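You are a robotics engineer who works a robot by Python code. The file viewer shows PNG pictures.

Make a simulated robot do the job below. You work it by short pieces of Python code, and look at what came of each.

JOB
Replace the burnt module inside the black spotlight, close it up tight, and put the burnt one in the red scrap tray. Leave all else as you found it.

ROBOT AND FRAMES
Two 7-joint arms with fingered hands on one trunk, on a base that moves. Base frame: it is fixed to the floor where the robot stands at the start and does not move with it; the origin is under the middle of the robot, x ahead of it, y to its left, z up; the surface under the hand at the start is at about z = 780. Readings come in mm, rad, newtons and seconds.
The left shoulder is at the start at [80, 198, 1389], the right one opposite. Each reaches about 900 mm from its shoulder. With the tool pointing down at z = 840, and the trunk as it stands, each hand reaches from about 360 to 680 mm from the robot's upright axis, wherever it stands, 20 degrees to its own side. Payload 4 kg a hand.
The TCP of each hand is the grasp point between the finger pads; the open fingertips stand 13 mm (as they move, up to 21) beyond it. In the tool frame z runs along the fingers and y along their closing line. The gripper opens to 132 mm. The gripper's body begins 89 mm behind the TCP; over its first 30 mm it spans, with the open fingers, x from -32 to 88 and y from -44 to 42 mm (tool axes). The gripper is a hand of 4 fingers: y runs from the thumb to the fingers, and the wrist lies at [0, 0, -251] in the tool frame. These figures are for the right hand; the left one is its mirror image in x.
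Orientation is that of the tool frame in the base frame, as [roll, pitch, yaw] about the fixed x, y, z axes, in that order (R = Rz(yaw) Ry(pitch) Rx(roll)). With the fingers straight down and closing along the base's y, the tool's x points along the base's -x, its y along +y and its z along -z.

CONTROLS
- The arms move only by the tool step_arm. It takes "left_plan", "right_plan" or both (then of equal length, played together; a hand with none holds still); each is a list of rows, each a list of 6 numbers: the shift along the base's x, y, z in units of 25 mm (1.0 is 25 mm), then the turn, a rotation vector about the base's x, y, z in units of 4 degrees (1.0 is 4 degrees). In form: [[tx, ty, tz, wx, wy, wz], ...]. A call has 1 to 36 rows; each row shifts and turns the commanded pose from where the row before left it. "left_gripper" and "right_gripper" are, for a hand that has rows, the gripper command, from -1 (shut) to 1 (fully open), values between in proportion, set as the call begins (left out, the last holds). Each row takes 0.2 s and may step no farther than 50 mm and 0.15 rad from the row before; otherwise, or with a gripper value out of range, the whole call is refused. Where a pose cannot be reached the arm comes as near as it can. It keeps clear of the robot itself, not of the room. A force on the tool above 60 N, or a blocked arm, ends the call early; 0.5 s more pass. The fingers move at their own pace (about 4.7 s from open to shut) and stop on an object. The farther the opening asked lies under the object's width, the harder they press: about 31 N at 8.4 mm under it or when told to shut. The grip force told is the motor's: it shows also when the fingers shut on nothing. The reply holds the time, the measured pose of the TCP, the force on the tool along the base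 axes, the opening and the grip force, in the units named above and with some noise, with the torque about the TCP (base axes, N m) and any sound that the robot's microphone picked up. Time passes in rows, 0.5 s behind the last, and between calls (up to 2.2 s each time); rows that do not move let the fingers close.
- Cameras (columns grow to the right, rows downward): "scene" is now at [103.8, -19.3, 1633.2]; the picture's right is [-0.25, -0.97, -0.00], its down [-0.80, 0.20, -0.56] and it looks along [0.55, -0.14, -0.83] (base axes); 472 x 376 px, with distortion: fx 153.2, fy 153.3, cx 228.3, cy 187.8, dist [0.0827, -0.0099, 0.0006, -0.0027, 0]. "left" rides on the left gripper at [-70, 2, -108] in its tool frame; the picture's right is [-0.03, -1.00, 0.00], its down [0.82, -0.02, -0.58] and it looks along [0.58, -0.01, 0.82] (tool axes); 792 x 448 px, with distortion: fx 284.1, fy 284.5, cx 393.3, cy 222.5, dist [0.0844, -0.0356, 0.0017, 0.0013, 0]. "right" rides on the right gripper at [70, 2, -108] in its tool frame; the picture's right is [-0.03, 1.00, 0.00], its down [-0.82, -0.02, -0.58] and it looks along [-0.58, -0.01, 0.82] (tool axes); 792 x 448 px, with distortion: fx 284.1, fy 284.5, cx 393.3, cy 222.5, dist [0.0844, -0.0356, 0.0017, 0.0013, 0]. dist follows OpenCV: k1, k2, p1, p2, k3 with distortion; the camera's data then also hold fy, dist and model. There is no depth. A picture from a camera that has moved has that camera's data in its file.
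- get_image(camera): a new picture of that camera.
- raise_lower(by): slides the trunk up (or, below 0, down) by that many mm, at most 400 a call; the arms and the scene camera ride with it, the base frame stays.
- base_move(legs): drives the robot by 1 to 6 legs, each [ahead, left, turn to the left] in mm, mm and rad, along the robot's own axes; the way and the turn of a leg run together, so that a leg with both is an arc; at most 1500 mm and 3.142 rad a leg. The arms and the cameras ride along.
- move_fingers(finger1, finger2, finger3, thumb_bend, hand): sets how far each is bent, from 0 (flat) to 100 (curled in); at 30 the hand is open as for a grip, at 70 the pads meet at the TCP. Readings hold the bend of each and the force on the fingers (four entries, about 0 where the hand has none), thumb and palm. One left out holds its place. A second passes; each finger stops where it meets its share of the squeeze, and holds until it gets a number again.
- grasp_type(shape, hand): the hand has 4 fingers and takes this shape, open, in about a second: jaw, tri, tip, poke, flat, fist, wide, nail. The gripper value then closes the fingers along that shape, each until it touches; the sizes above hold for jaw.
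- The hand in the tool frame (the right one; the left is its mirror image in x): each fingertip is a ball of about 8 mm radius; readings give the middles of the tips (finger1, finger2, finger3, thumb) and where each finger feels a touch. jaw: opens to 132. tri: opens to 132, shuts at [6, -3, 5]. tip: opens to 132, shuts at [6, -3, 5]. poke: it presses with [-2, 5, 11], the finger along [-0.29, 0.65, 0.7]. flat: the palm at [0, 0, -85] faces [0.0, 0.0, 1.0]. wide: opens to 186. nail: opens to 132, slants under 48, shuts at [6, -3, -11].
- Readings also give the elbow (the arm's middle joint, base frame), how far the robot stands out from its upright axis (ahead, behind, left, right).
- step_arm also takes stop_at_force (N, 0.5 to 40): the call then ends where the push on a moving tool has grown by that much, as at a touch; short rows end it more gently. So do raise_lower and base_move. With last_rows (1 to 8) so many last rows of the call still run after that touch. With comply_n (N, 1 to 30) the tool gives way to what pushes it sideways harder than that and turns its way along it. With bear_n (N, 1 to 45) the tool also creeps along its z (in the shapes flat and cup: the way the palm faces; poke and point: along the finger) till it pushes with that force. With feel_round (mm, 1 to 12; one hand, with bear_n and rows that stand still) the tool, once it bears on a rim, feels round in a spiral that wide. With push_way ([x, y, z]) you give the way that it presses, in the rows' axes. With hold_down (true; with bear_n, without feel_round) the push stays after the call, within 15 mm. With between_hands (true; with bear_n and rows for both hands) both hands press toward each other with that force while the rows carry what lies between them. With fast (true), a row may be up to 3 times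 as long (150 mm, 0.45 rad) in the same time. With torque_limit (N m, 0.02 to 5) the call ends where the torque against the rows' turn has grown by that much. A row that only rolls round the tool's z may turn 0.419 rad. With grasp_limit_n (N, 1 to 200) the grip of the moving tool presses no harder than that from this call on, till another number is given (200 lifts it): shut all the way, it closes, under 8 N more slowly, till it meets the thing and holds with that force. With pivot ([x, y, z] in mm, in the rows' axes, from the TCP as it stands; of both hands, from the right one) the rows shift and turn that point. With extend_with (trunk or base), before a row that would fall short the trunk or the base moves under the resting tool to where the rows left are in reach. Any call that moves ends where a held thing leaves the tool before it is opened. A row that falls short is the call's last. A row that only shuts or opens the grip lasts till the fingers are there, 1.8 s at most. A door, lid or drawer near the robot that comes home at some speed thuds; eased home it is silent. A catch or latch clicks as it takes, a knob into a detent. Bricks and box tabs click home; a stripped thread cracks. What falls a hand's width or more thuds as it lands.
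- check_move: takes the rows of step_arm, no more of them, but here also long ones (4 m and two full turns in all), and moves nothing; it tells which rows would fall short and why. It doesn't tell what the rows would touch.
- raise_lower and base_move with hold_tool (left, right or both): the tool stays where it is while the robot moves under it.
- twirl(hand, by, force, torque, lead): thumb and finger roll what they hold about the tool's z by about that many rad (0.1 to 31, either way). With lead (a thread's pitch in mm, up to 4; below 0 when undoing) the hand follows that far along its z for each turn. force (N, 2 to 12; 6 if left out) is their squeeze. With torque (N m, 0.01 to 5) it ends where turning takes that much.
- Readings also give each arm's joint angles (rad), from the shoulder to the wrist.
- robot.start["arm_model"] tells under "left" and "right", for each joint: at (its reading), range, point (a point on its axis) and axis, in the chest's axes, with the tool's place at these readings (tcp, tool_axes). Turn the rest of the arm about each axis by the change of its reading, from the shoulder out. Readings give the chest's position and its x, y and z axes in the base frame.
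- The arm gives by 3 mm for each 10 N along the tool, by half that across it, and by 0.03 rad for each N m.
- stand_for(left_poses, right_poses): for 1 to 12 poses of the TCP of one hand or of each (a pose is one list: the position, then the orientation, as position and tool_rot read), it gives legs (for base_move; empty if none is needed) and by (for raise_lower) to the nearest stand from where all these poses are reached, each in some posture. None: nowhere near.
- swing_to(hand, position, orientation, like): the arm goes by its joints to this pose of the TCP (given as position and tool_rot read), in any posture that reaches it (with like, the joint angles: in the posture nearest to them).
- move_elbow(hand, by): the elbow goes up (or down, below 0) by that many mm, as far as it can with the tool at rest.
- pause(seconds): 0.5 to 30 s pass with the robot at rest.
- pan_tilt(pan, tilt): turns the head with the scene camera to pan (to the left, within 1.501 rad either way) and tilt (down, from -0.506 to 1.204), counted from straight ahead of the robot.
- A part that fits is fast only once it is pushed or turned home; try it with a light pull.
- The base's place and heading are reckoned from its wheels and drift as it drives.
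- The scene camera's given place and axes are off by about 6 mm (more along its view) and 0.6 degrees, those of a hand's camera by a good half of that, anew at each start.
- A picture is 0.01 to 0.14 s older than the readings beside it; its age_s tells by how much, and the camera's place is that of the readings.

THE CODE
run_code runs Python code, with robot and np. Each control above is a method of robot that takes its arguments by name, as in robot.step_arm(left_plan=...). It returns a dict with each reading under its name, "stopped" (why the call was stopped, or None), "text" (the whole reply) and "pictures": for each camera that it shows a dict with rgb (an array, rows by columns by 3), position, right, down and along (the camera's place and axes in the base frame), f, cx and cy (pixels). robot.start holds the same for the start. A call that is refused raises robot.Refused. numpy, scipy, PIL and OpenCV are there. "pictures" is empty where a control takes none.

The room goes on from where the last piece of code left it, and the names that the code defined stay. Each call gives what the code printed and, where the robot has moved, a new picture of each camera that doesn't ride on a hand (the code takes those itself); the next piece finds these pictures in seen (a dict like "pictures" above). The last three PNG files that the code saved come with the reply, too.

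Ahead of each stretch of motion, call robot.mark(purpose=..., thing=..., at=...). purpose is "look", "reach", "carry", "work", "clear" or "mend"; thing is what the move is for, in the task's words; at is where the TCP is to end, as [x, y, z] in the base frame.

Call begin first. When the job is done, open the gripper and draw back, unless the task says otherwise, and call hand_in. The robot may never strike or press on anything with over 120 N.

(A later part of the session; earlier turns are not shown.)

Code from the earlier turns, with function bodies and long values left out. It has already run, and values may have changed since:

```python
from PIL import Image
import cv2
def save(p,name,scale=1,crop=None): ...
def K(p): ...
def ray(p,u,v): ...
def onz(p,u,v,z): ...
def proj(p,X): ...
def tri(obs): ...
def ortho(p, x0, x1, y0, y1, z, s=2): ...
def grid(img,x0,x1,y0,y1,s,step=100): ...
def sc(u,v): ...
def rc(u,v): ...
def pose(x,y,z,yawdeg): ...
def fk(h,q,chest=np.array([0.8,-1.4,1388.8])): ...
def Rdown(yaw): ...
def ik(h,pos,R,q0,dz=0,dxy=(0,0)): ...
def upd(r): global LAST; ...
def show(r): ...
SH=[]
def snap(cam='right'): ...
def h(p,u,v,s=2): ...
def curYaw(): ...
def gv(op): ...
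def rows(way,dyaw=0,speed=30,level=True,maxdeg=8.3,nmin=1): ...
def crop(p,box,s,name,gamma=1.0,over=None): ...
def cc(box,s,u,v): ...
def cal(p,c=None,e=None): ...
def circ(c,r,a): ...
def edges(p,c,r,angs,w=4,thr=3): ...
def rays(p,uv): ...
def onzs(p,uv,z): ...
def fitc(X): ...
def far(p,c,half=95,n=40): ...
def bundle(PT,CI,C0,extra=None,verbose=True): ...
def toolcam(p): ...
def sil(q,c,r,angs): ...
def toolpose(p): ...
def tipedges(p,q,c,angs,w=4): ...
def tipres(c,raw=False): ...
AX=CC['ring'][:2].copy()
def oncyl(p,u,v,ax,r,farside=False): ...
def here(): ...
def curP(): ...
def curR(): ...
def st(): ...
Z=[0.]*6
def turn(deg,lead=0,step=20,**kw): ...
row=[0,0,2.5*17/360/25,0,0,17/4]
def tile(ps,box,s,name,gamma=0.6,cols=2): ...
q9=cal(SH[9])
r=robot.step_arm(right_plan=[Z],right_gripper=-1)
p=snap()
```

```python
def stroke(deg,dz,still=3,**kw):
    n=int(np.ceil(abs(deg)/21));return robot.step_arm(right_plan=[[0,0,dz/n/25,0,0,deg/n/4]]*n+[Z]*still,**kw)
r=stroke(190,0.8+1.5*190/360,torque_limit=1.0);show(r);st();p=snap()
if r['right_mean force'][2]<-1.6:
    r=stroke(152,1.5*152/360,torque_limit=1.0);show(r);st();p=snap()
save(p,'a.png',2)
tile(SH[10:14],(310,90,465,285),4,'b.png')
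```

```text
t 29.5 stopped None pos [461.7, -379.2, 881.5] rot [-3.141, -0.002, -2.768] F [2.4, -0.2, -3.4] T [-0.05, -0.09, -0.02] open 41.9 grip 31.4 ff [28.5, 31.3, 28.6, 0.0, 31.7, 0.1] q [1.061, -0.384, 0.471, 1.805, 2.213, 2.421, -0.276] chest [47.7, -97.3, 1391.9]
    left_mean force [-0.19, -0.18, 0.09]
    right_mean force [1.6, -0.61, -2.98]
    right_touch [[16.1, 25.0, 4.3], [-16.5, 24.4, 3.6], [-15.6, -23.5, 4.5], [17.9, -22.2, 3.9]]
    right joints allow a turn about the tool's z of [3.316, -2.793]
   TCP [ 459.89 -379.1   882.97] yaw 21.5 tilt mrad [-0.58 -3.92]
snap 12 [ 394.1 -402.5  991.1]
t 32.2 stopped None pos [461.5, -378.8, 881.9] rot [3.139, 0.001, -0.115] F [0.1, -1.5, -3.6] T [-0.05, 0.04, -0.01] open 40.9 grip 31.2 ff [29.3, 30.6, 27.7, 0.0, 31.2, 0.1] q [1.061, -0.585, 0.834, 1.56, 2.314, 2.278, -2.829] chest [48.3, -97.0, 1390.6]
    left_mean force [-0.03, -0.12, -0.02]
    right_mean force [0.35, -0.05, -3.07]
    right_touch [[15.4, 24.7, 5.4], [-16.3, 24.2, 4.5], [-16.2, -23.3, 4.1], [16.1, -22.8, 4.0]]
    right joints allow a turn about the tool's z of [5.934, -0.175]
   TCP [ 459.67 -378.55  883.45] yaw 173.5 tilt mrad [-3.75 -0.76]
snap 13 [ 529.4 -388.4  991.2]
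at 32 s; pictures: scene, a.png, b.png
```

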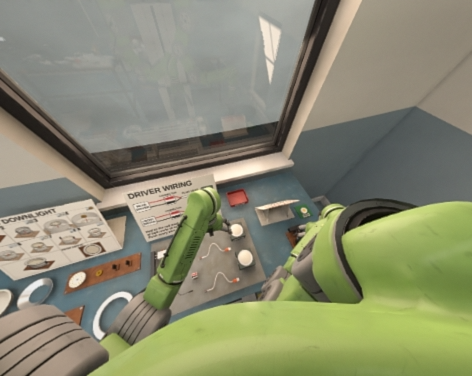

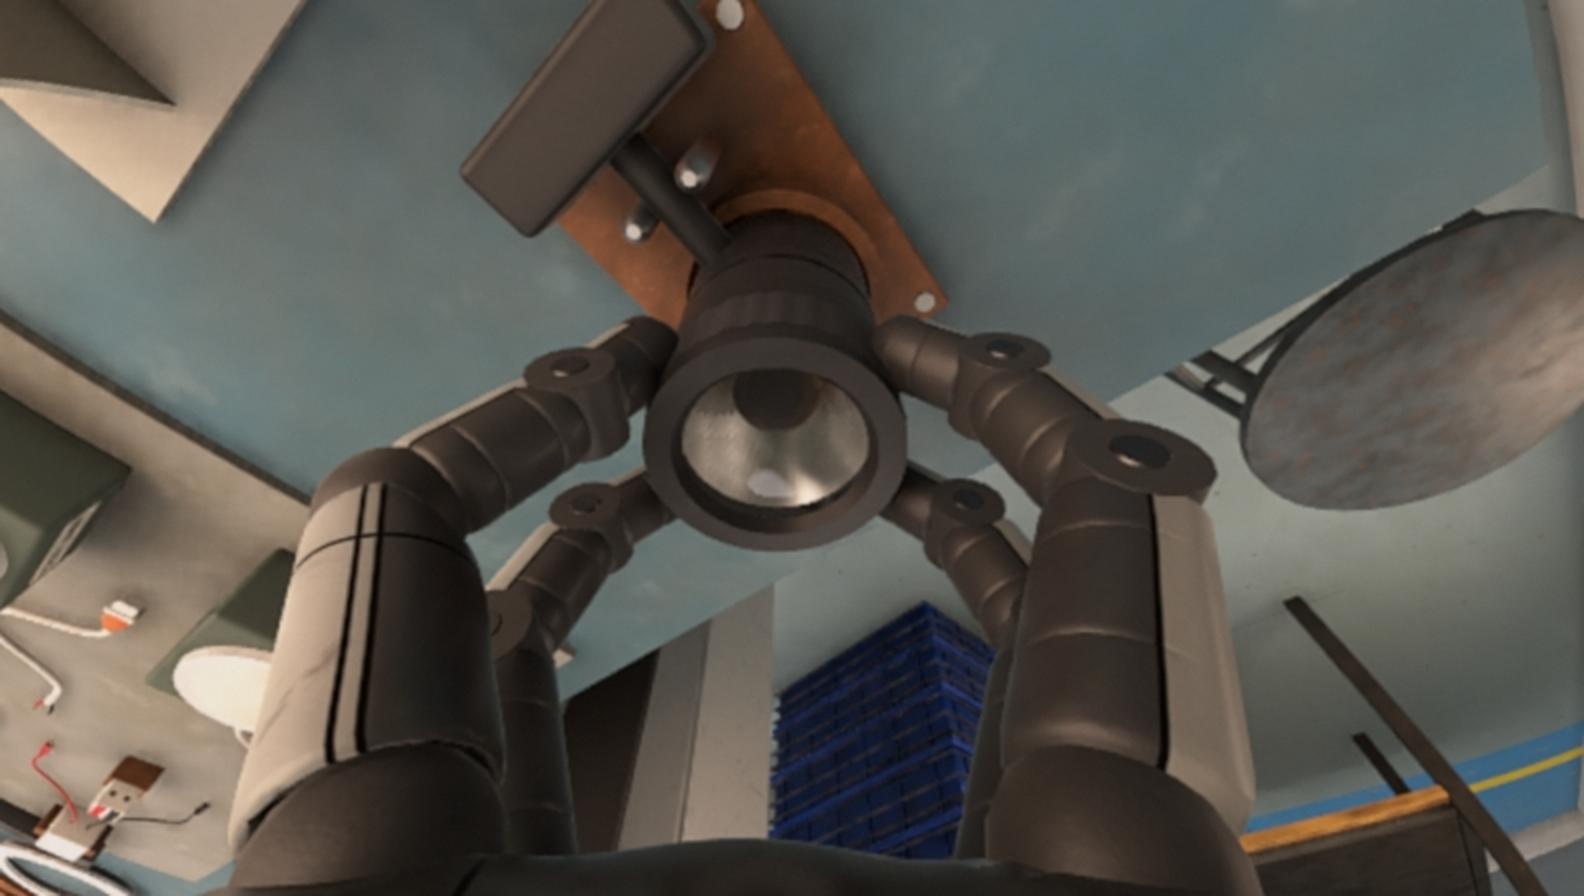

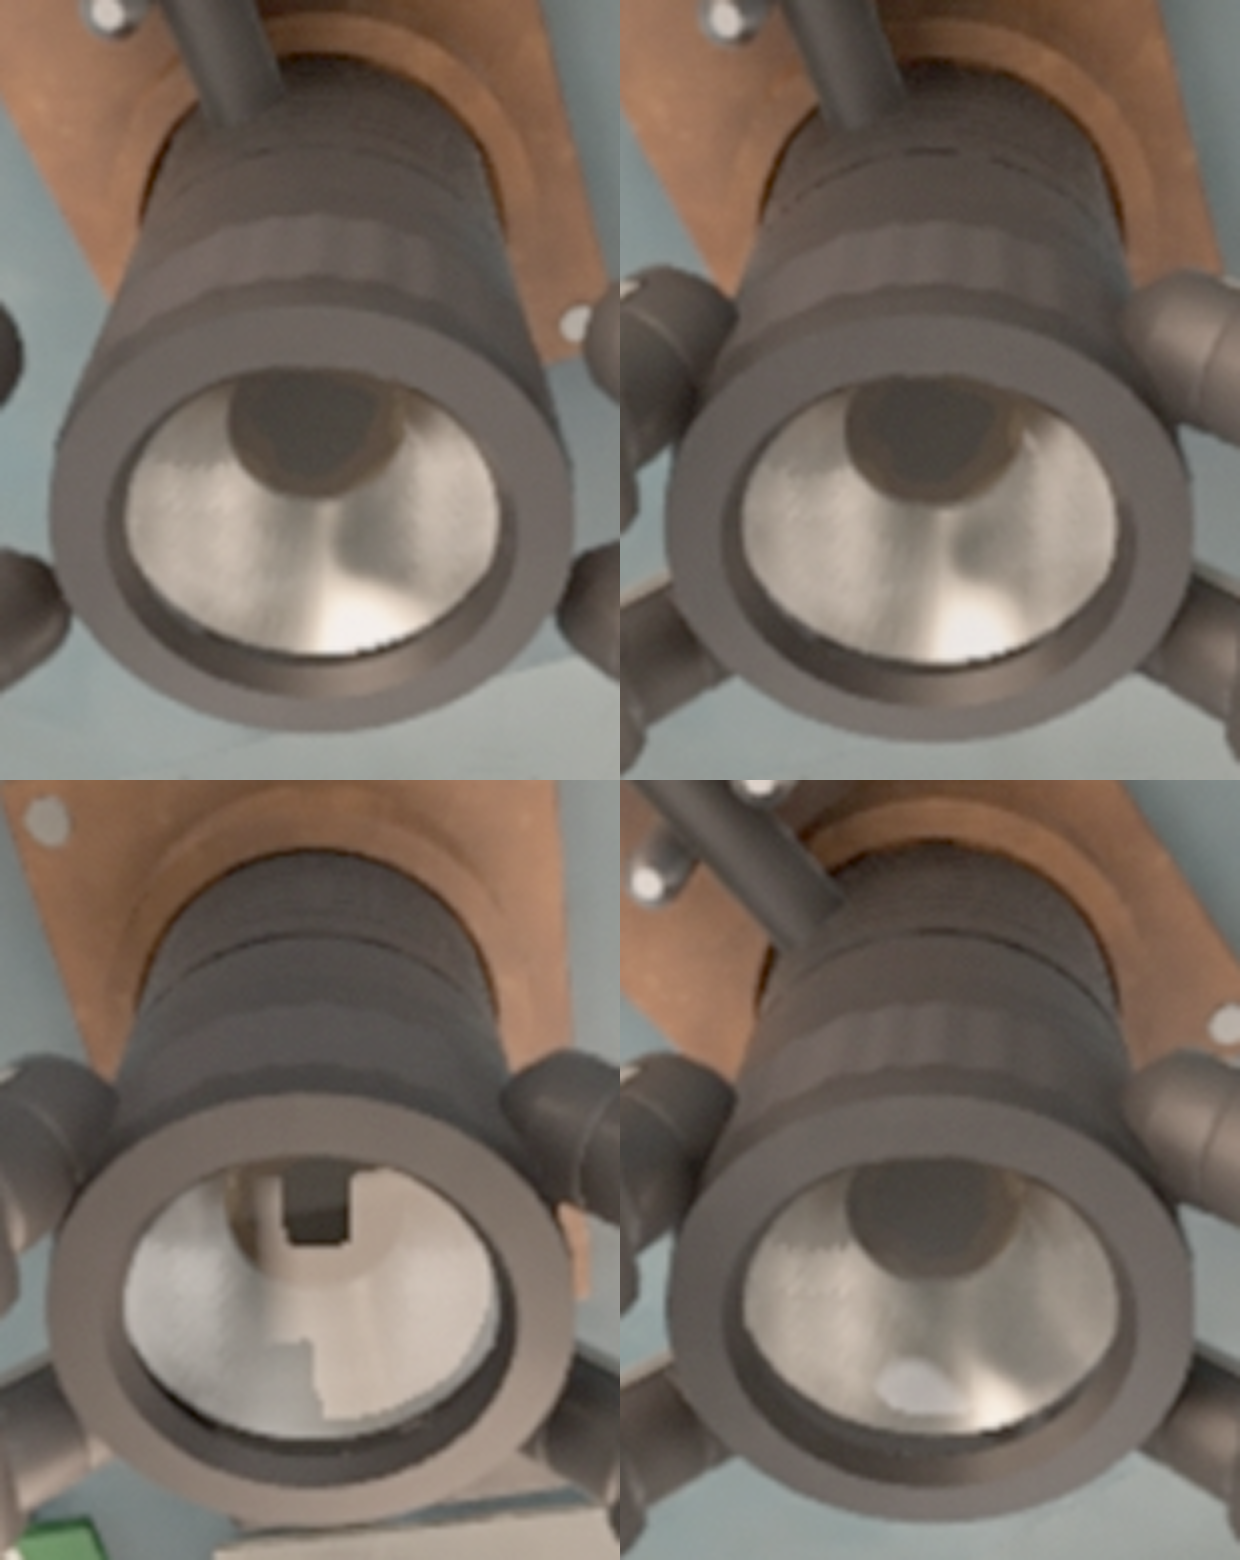

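```python
r=robot.step_arm(right_plan=[[0,0,-1.0/25,0,0,0],Z,Z]+[[0,0,0,0,0,-342/15/4]]*15,right_gripper=gv(61));show(r);st()
p=snap()
r=robot.step_arm(right_plan=[Z],right_gripper=-1);show(r);st()
p=snap()
r=stroke(190,0.8+1.5*190/360,torque_limit=1.0);show(r);st();p=snap()
if r['right_mean force'][2]<-1.6:
    r=stroke(152,1.5*152/360,torque_limit=1.0);show(r);st();p=snap()
save(p,'a.png',2)
tile(SH[14:18],(310,90,465,285),4,'b.png')
```

```text
t 36.2 stopped None pos [459.5, -379.2, 883.6] rot [3.139, 0.002, 0.2] F [0.2, 0.2, 0.5] T [0.0, 0.06, 0.01] open 61.6 grip 0.1 ff [0.0, 0.0, 0.1, 0.0, 0.0, 0.1] q [1.061, -0.182, 0.096, 2.037, 2.117, 2.546, 2.944] chest [48.0, -96.7, 1390.6]
    right joints allow a turn about the tool's z of [0.0, -6.109]
   TCP [ 457.78 -379.03  883.87] yaw -168.4 tilt mrad [-4.94 -2.49]
snap 14 [ 527.3 -366.7  991.5]
t 37.8 stopped None pos [459.4, -379.6, 882.0] rot [3.139, 0.004, 0.205] F [0.2, 0.6, 0.5] T [-0.02, -0.03, 0.0] open 41.3 grip 31.2 ff [30.2, 28.8, 26.6, 0.0, 30.7, 0.0] q [1.063, -0.18, 0.096, 2.035, 2.121, 2.543, 2.941] chest [48.1, -96.7, 1390.6]
    left_mean force [0.1, -0.11, 0.12]
    right_mean force [-0.08, -0.17, 0.03]
    right_touch [[15.4, 25.0, 3.7], [-16.2, 22.6, 4.1], [-15.8, -23.2, 3.6], [16.4, -23.7, 3.8]]
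    right joints allow a turn about the tool's z of [0.0, -6.109]
   TCP [ 457.57 -378.56  883.93] yaw -168.2 tilt mrad [-2.77 -3.1 ]
snap 15 [ 526.8 -365.9  991.7]
t 40.9 stopped None pos [460.0, -379.2, 883.3] rot [3.14, 0.001, -2.764] F [3.0, 0.7, -2.4] T [0.0, -0.14, -0.02] open 40.9 grip 30.7 ff [29.6, 29.5, 27.6, 0.0, 30.4, 0.0] q [1.066, -0.389, 0.485, 1.812, 2.199, 2.449, -0.304] chest [46.8, -96.4, 1389.6]
    left_mean force [-0.3, -0.12, 0.13]
    right_mean force [3.02, 0.08, -2.84]
    right_touch [[16.0, 25.5, 3.9], [-16.0, 23.5, 4.0], [-15.5, -22.3, 4.4], [17.6, -24.2, 4.5]]
    right joints allow a turn about the tool's z of [3.316, -2.793]
   TCP [ 459.41 -380.64  884.37] yaw 21.6 tilt mrad [1.92 1.98]
snap 16 [ 393.4 -404.8  992.2]
t 43.6 stopped None pos [459.6, -378.9, 883.5] rot [-3.14, 0.003, -0.112] F [0.9, -1.1, -2.9] T [-0.08, -0.03, -0.03] open 40.9 grip 30.9 ff [30.9, 30.1, 28.2, 0.1, 32.5, 0.0] q [1.065, -0.611, 0.883, 1.536, 2.318, 2.276, -2.833] chest [46.3, -96.6, 1389.6]
    left_mean force [-0.13, 0.14, 0.12]
    right_mean force [0.95, -0.33, -3.0]
    right_touch [[15.8, 25.3, 5.2], [-15.7, 24.0, 4.0], [-15.3, -22.3, 4.3], [16.6, -24.2, 3.7]]
    right joints allow a turn about the tool's z of [5.934, -0.175]
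   TCP [ 457.97 -378.56  884.9 ] yaw 173.4 tilt mrad [-1.03  2.45]
snap 17 [ 527.4 -388.8  992.8]
at 44 s; pictures: scene, a.png, b.png
```

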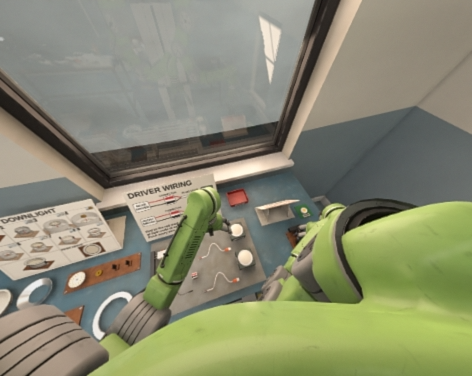

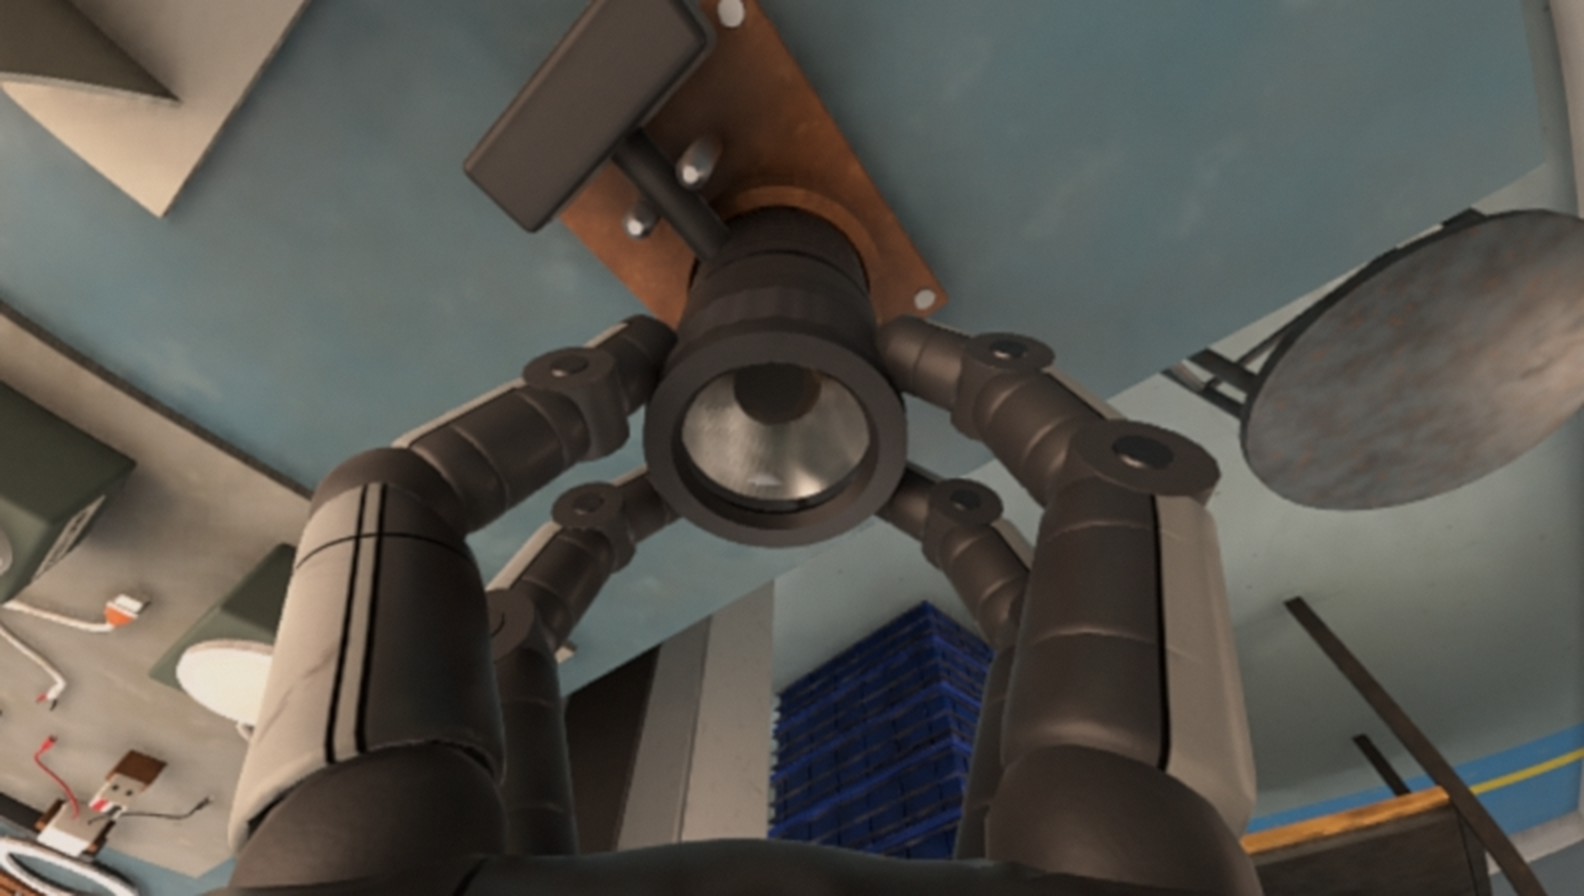

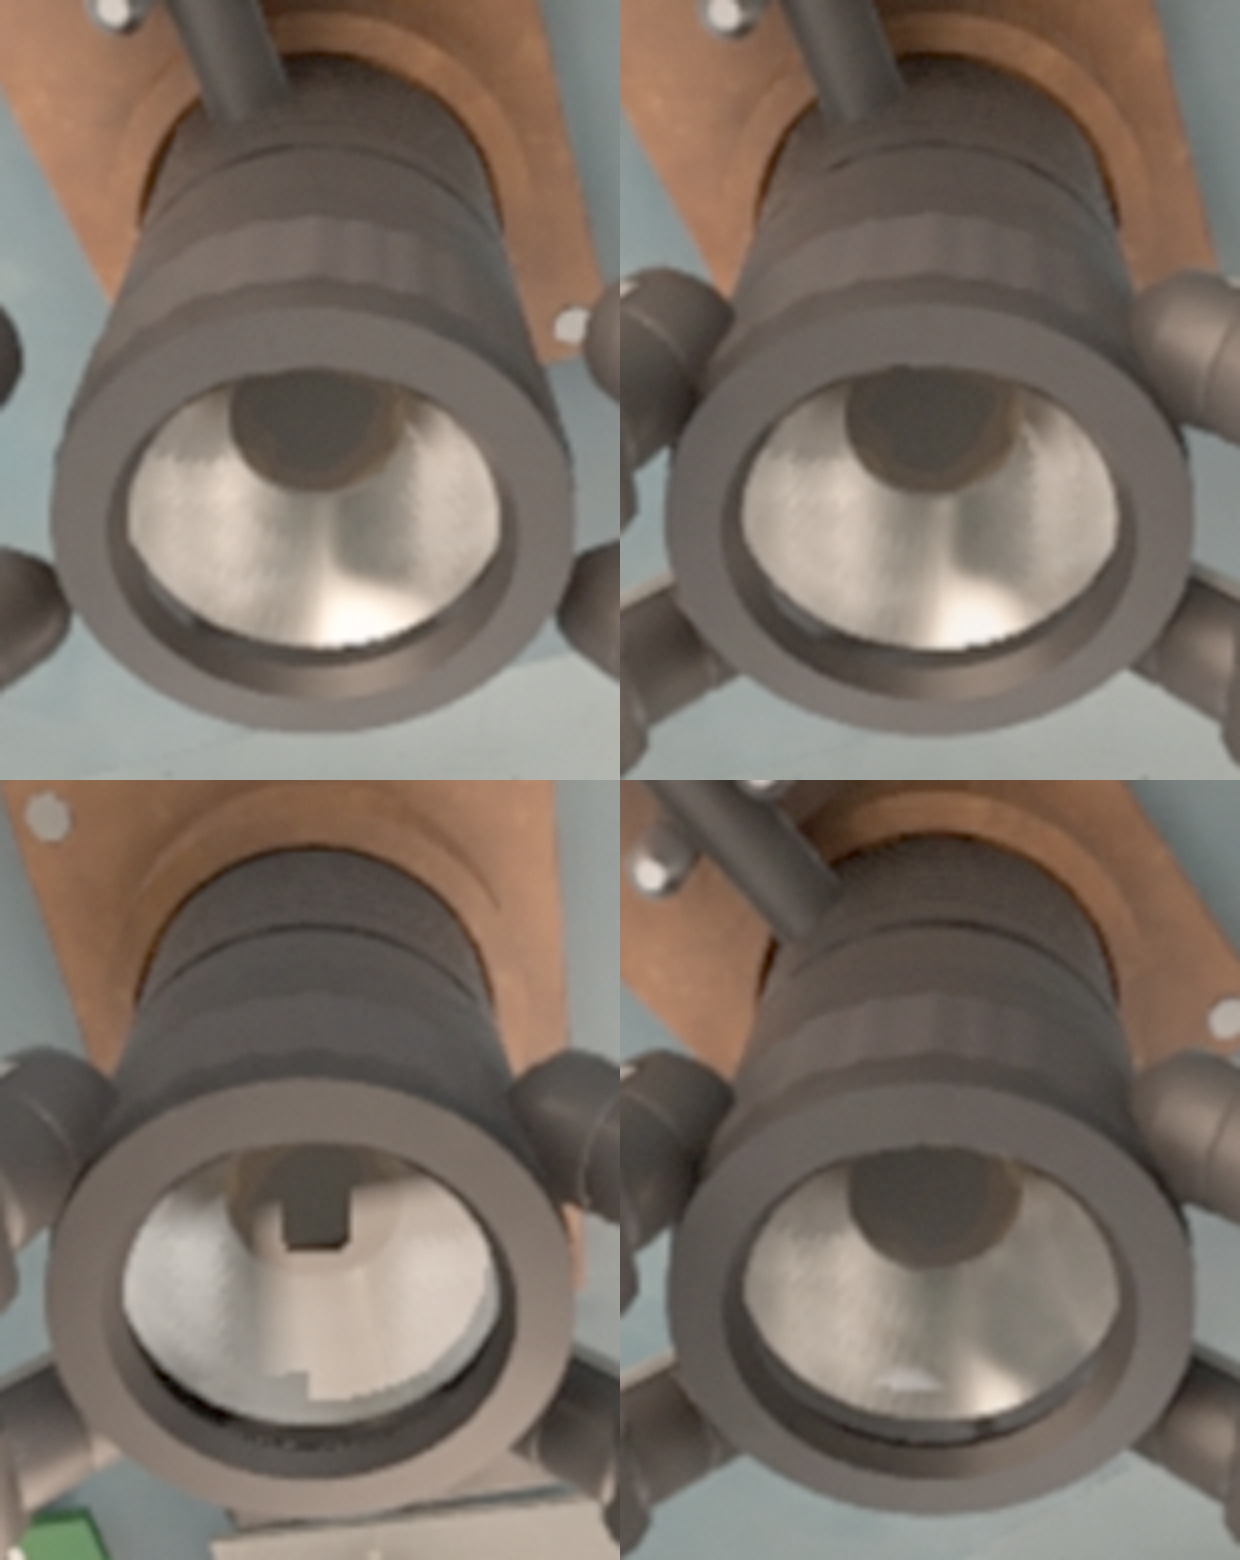

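```python
r=robot.step_arm(right_plan=[[0.4/25,0,-1.5/25,0,0,0],Z,Z]+[[0,0,0,0,0,-342/15/4]]*15,right_gripper=gv(61));show(r);st()
n0=len(SH);p=snap()
r=robot.step_arm(right_plan=[Z],right_gripper=-1);show(r);st()
p=snap()
r=stroke(190,0.8+1.5*190/360,torque_limit=1.0);show(r);st();p=snap()
if r['right_mean force'][2]<-1.6:
    r=stroke(152,1.5*152/360,torque_limit=1.0);show(r);st();p=snap()
save(p,'a.png',2)
tile(SH[n0:],(310,90,465,285),4,'b.png')
```

```text
t 47.6 stopped None pos [460.5, -379.1, 883.0] rot [-3.139, 0.005, 0.199] F [0.0, -0.8, 0.2] T [0.02, 0.0, 0.0] open 62.0 grip 0.0 ff [0.0, 0.0, 0.0, 0.0, 0.0, 0.1] q [1.061, -0.176, 0.106, 2.03, 2.098, 2.574, 2.922] chest [47.0, -96.5, 1388.5]
    right joints allow a turn about the tool's z of [0.0, -6.109]
   TCP [ 459.48 -379.48  884.28] yaw -168.5 tilt mrad [-5.71  1.57]
snap 18 [ 529.1 -367.7  991.9]
t 49.6 stopped None pos [460.3, -379.8, 883.2] rot [-3.141, 0.005, 0.207] F [-0.2, 0.6, -0.3] T [-0.05, 0.03, -0.02] open 42.4 grip 30.9 ff [29.9, 30.0, 26.9, 0.0, 28.1, 0.1] q [1.061, -0.178, 0.106, 2.03, 2.098, 2.571, 2.918] chest [47.3, -96.7, 1388.5]
    left_mean force [-0.11, 0.03, -0.15]
    right_mean force [-0.06, -0.02, 0.04]
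    right_touch [[15.6, 25.3, 3.6], [-16.2, 23.7, 4.5], [-16.0, -24.1, 4.6], [17.7, -23.1, 4.3]]
    right joints allow a turn about the tool's z of [0.0, -6.109]
   TCP [ 459.11 -379.25  884.58] yaw -168.2 tilt mrad [-7.09  0.99]
snap 19 [ 528.8 -367.   992.1]
t 52.6 stopped None pos [459.7, -379.8, 886.9] rot [-3.141, -0.003, -2.765] F [0.0, 0.1, -0.2] T [0.0, 0.0, -0.01] open 42.4 grip 30.9 ff [30.5, 30.5, 27.5, 0.0, 28.5, 0.0] q [1.061, -0.417, 0.552, 1.768, 2.196, 2.447, -0.295] chest [46.9, -96.4, 1388.5]
    left_mean force [0.03, -0.11, 0.02]
    right_mean force [-0.09, -0.06, -0.6]
    right_touch [[15.8, 25.3, 3.3], [-16.6, 23.8, 4.0], [-15.5, -24.2, 3.3], [17.0, -22.5, 4.3]]
    right joints allow a turn about the tool's z of [3.316, -2.793]
   TCP [ 458.94 -379.3   887.55] yaw 21.6 tilt mrad [-0.9   0.37]
snap 20 [ 393.2 -403.2  995.6]
at 53 s; pictures: scene, a.png, b.png
```

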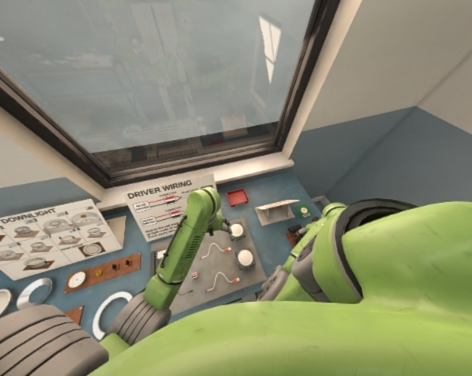

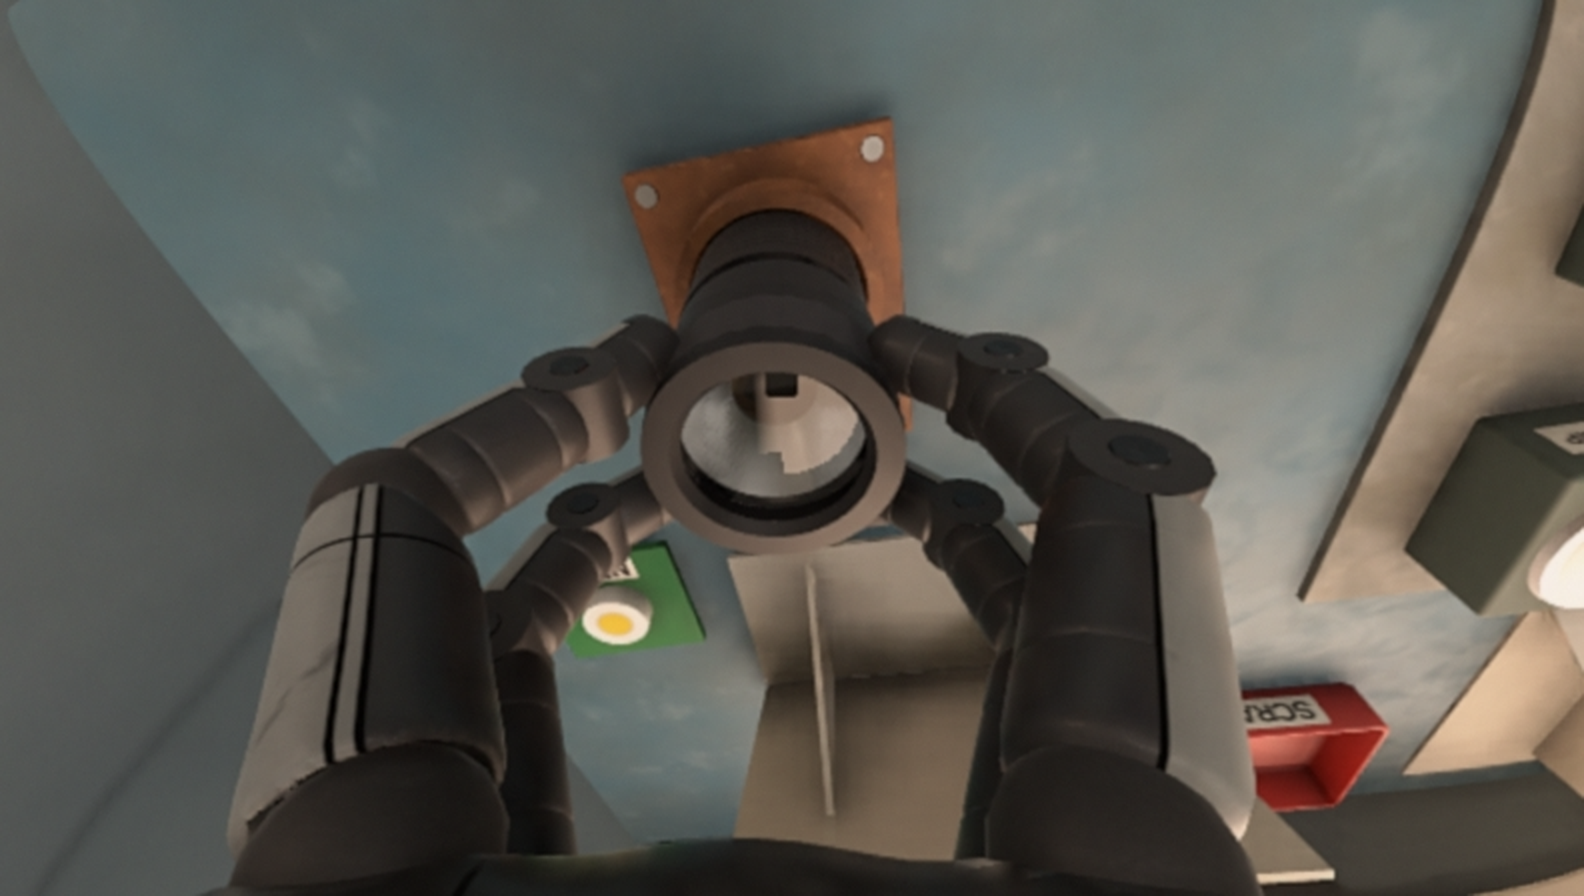

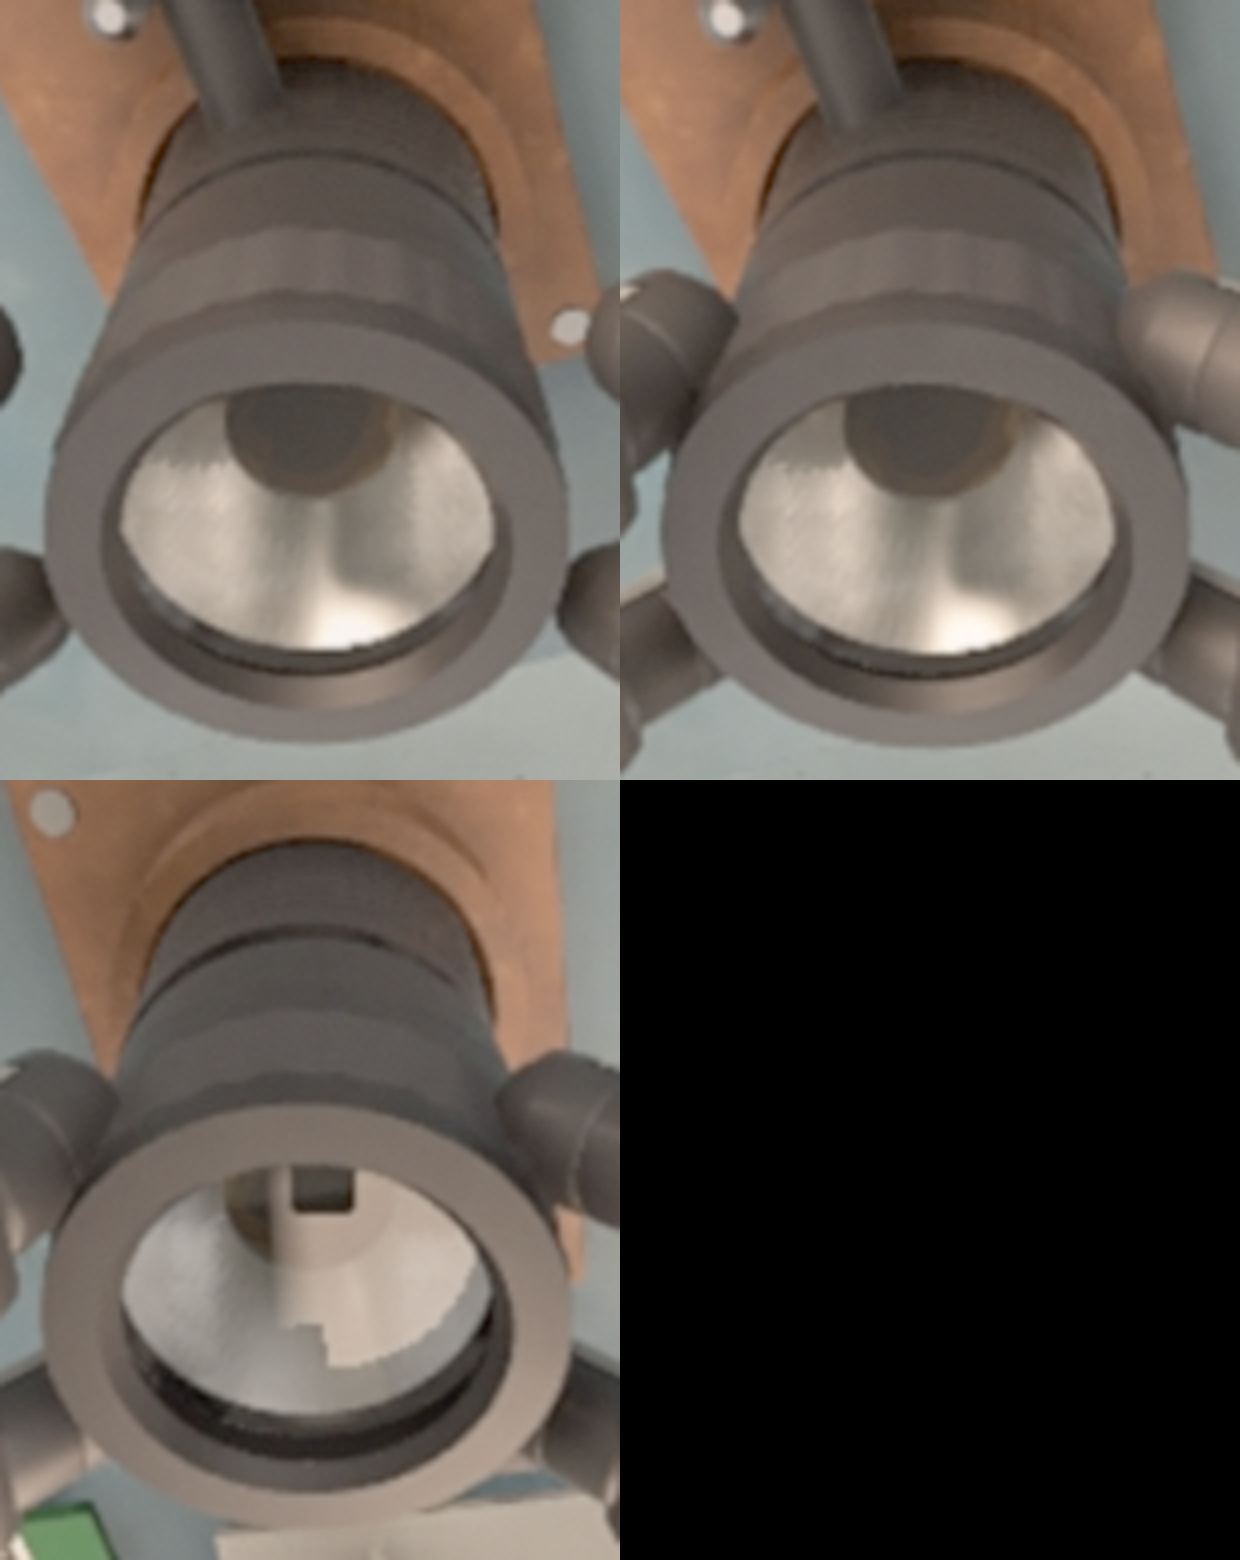

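```python
b=(250,800,-620,100)
save(grid(ortho(cal(SH[20]),*b,780,1.6),*b,1.6,50),'a.png')
save(grid(ortho(cal(SH[8]),*b,780,1.6),*b,1.6,50),'b.png')
for tgt in [(442,-226,816),(532,-486,800)]:
    r=robot.check_move(right_plan=rows([(459.5,-379.4,945),(tgt[0],tgt[1],945),tgt],8,speed=40));print(r['text'])
```

```text
every row is in reach
right fingertips at the last pose, as now bent (base frame): [[414.0, -211.0, 810.0], [445.0, -194.0, 810.0], [472.0, -242.0, 810.0], [440.0, -260.0, 810.0]]
every row is in reach
right fingertips at the last pose, as now bent (base frame): [[504.0, -471.0, 794.0], [535.0, -453.0, 794.0], [562.0, -501.0, 794.0], [530.0, -519.0, 794.0]]
at 53 s; pictures: scene, a.png, b.png
```

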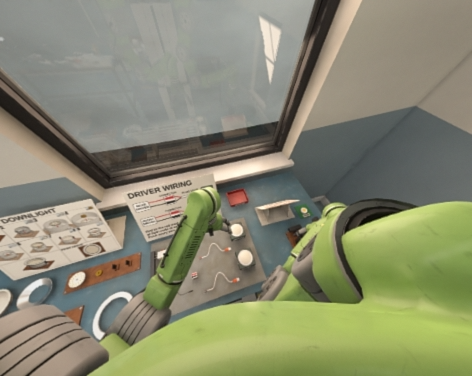

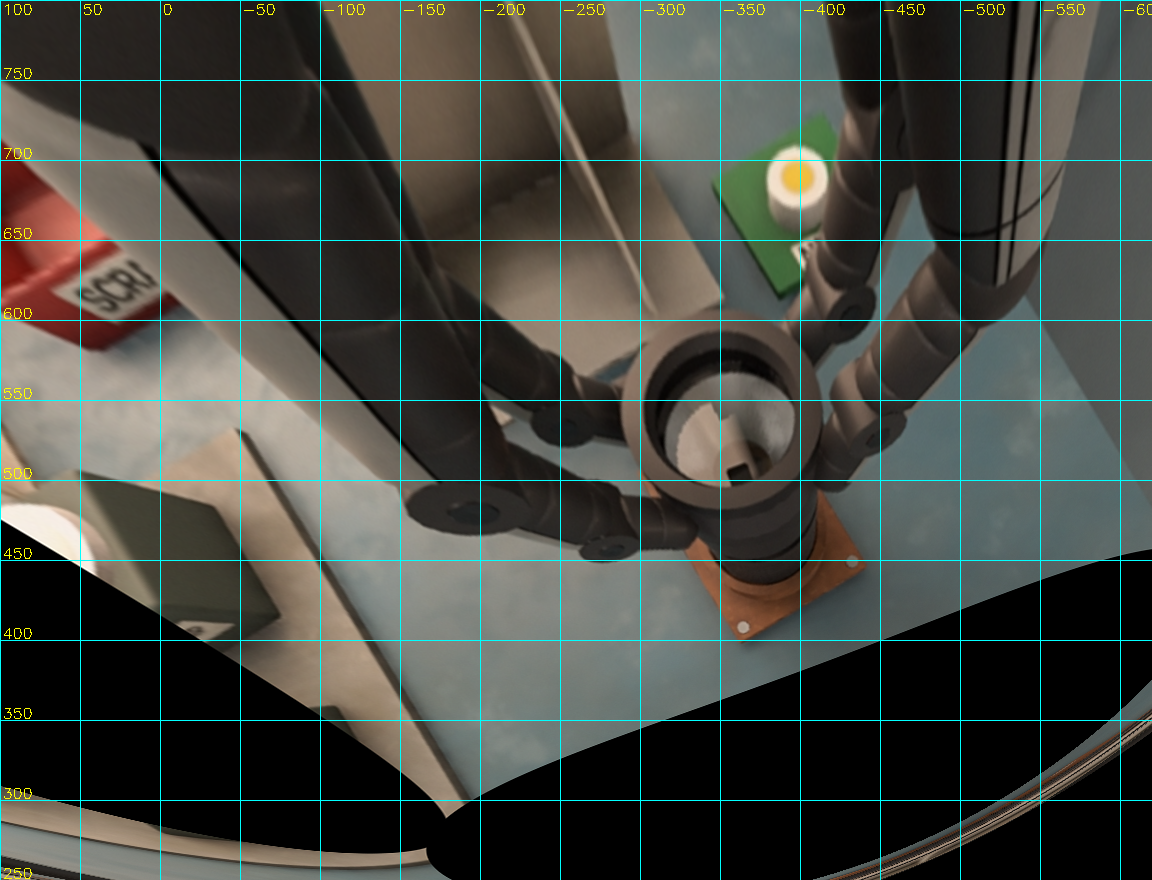

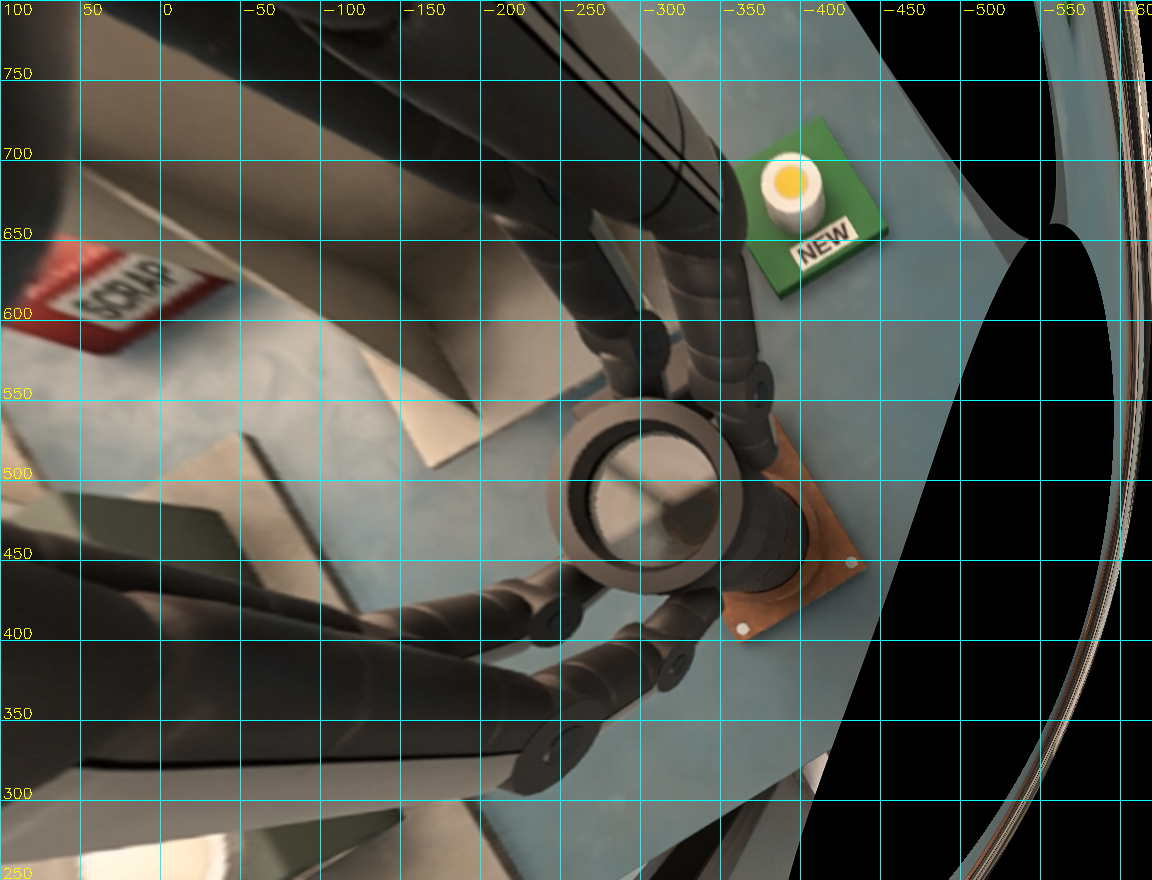

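```python
robot.mark(purpose='carry',thing='front barrel of the spotlight, to the bench',at=[440,-222,816])
r=robot.step_arm(right_plan=[[0,0,d/25,0,0,0] for d in (3,5,7,9,10,12,14)]+[Z,Z]);show(r);st()
p=snap();save(p,'a.png',2)
pl=snap('left');crop(pl,(640,80,792,280),6,'b.png',0.7)
```

```text
t 55.6 stopped None pos [459.7, -380.0, 945.8] rot [-3.141, -0.003, -2.765] F [0.5, 0.1, 0.0] T [0.01, 0.03, -0.01] open 42.4 grip 31.2 ff [30.4, 31.6, 29.2, 0.0, 31.2, 0.0] q [1.061, -0.543, 0.857, 1.712, 1.953, 2.744, -0.538] chest [46.9, -96.3, 1388.5]
    left_mean force [-0.07, 0.23, -0.14]
    right_mean force [-0.14, -0.2, -0.51]
    right_touch [[16.1, 25.3, 4.2], [-16.0, 24.3, 3.8], [-16.5, -24.0, 3.4], [16.7, -23.8, 4.2]]
    right joints allow a turn about the tool's z of [3.665, -2.793]
   TCP [ 460.1  -378.85  947.41] yaw 21.6 tilt mrad [-1.24 -0.25]
snap 21 [ 394.4 -402.7 1055.5]
snap 22 [ 388.    86.1 1122.5]
at 56 s; pictures: scene, a.png, b.png
```

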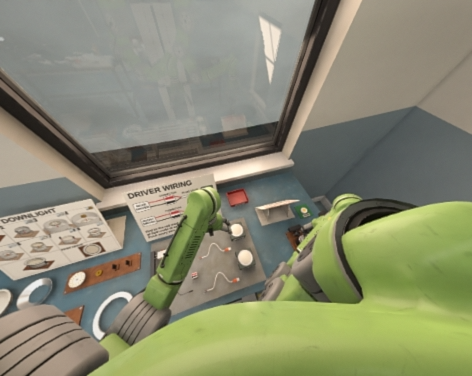

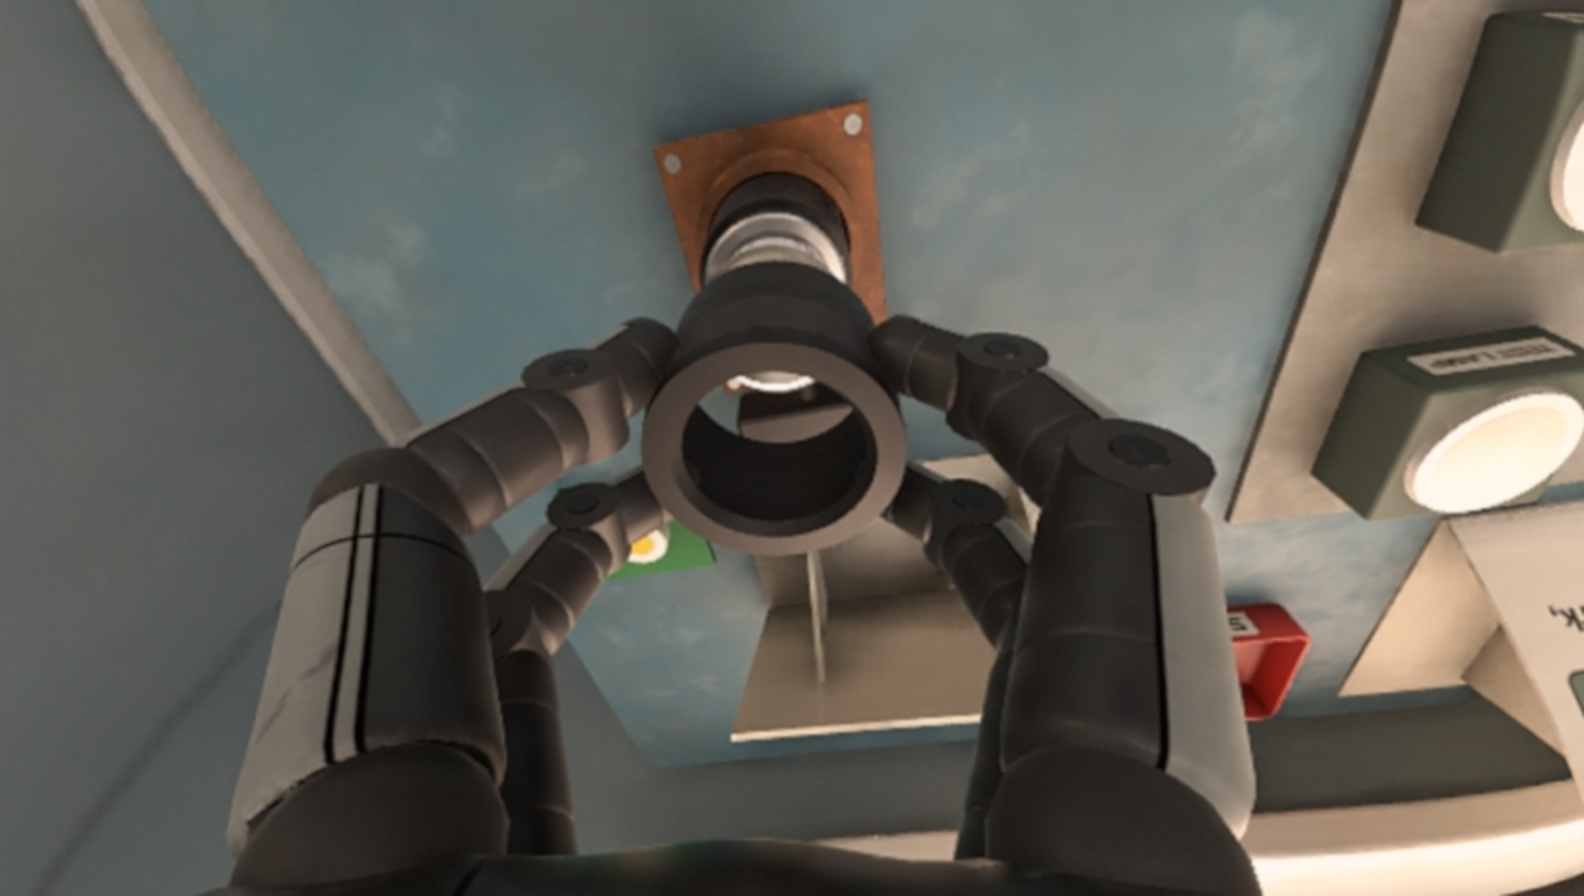

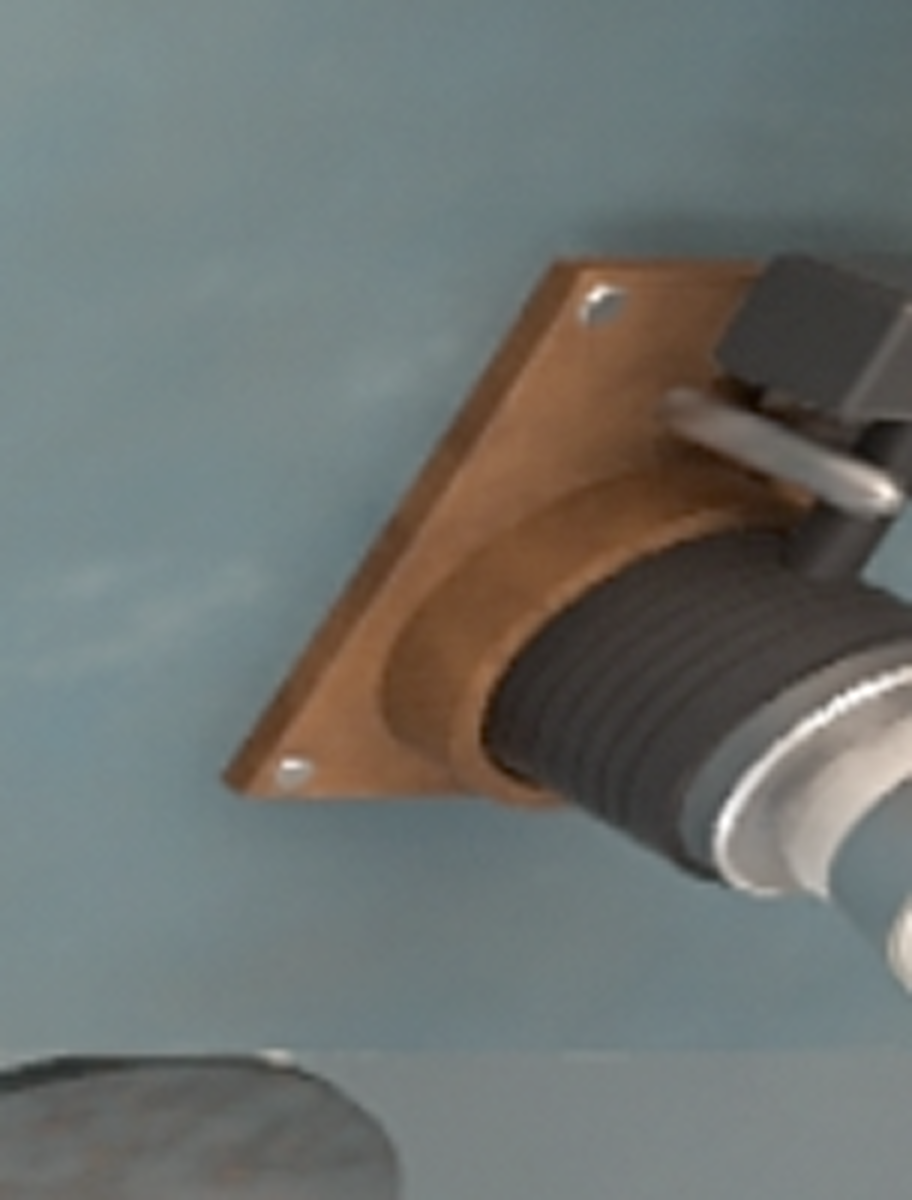

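```python
r=robot.step_arm(right_plan=rows([(450,-300,945),(443,-245,915),(440,-222,870),(440,-222,827)],0,speed=24)+[Z]);show(r);st()
p=snap();save(p,'a.png',2)
r=robot.step_arm(right_plan=[[0,0,-1.5/25,0,0,0]]*14,stop_at_force=2);show(r);st()
p=snap();save(p,'b.png',2)
```

```text
t 58.3 stopped None pos [439.8, -223.9, 826.1] rot [-3.142, -0.004, -2.767] F [0.6, 0.3, -0.5] T [0.03, 0.0, -0.01] open 42.4 grip 30.8 ff [30.5, 31.6, 29.4, 0.1, 31.0, 0.0] q [0.489, -0.52, 0.325, 1.892, 2.424, 2.1, 0.506] chest [46.9, -95.0, 1391.9]
    right_touch [[16.3, 24.8, 3.9], [-16.3, 24.2, 3.7], [-16.2, -24.3, 3.8], [16.3, -23.7, 3.5]]
    right joints allow a turn about the tool's z of [2.443, -3.491]
   TCP [ 437.43 -221.91  827.73] yaw 21.4 tilt mrad [-0.72 -0.82]
snap 23 [ 371.6 -245.5  935.8]
t 60.6 stopped stopped in row 9 (right hand): the force on the tool changed by as much as was asked; the commanded pose now lies on the row's line, as far along as the tool got pos [439.1, -223.0, 815.4] rot [-3.142, -0.002, -2.767] F [-0.2, 0.4, -0.5] T [-0.01, -0.03, 0.01] open 42.4 grip 31.3 ff [30.7, 31.7, 29.4, 0.0, 31.1, 0.1] q [0.489, -0.506, 0.302, 1.871, 2.45, 2.053, 0.532] chest [47.2, -95.0, 1391.9]
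    right_touch [[15.7, 24.3, 3.4], [-15.6, 24.1, 4.1], [-15.9, -24.6, 4.3], [16.6, -23.7, 4.3]]
    right joints allow a turn about the tool's z of [2.443, -3.491]
    stopped in row 9 (right hand) the force on the tool changed by as much as was asked; the commanded pose now lies on the row's line, as far along as the tool got
   TCP [ 439.15 -223.69  815.84] yaw 21.5 tilt mrad [-0.97  0.06]
snap 24 [ 373.4 -247.5  923.9]
at 61 s; pictures: scene, a.png, b.png
```

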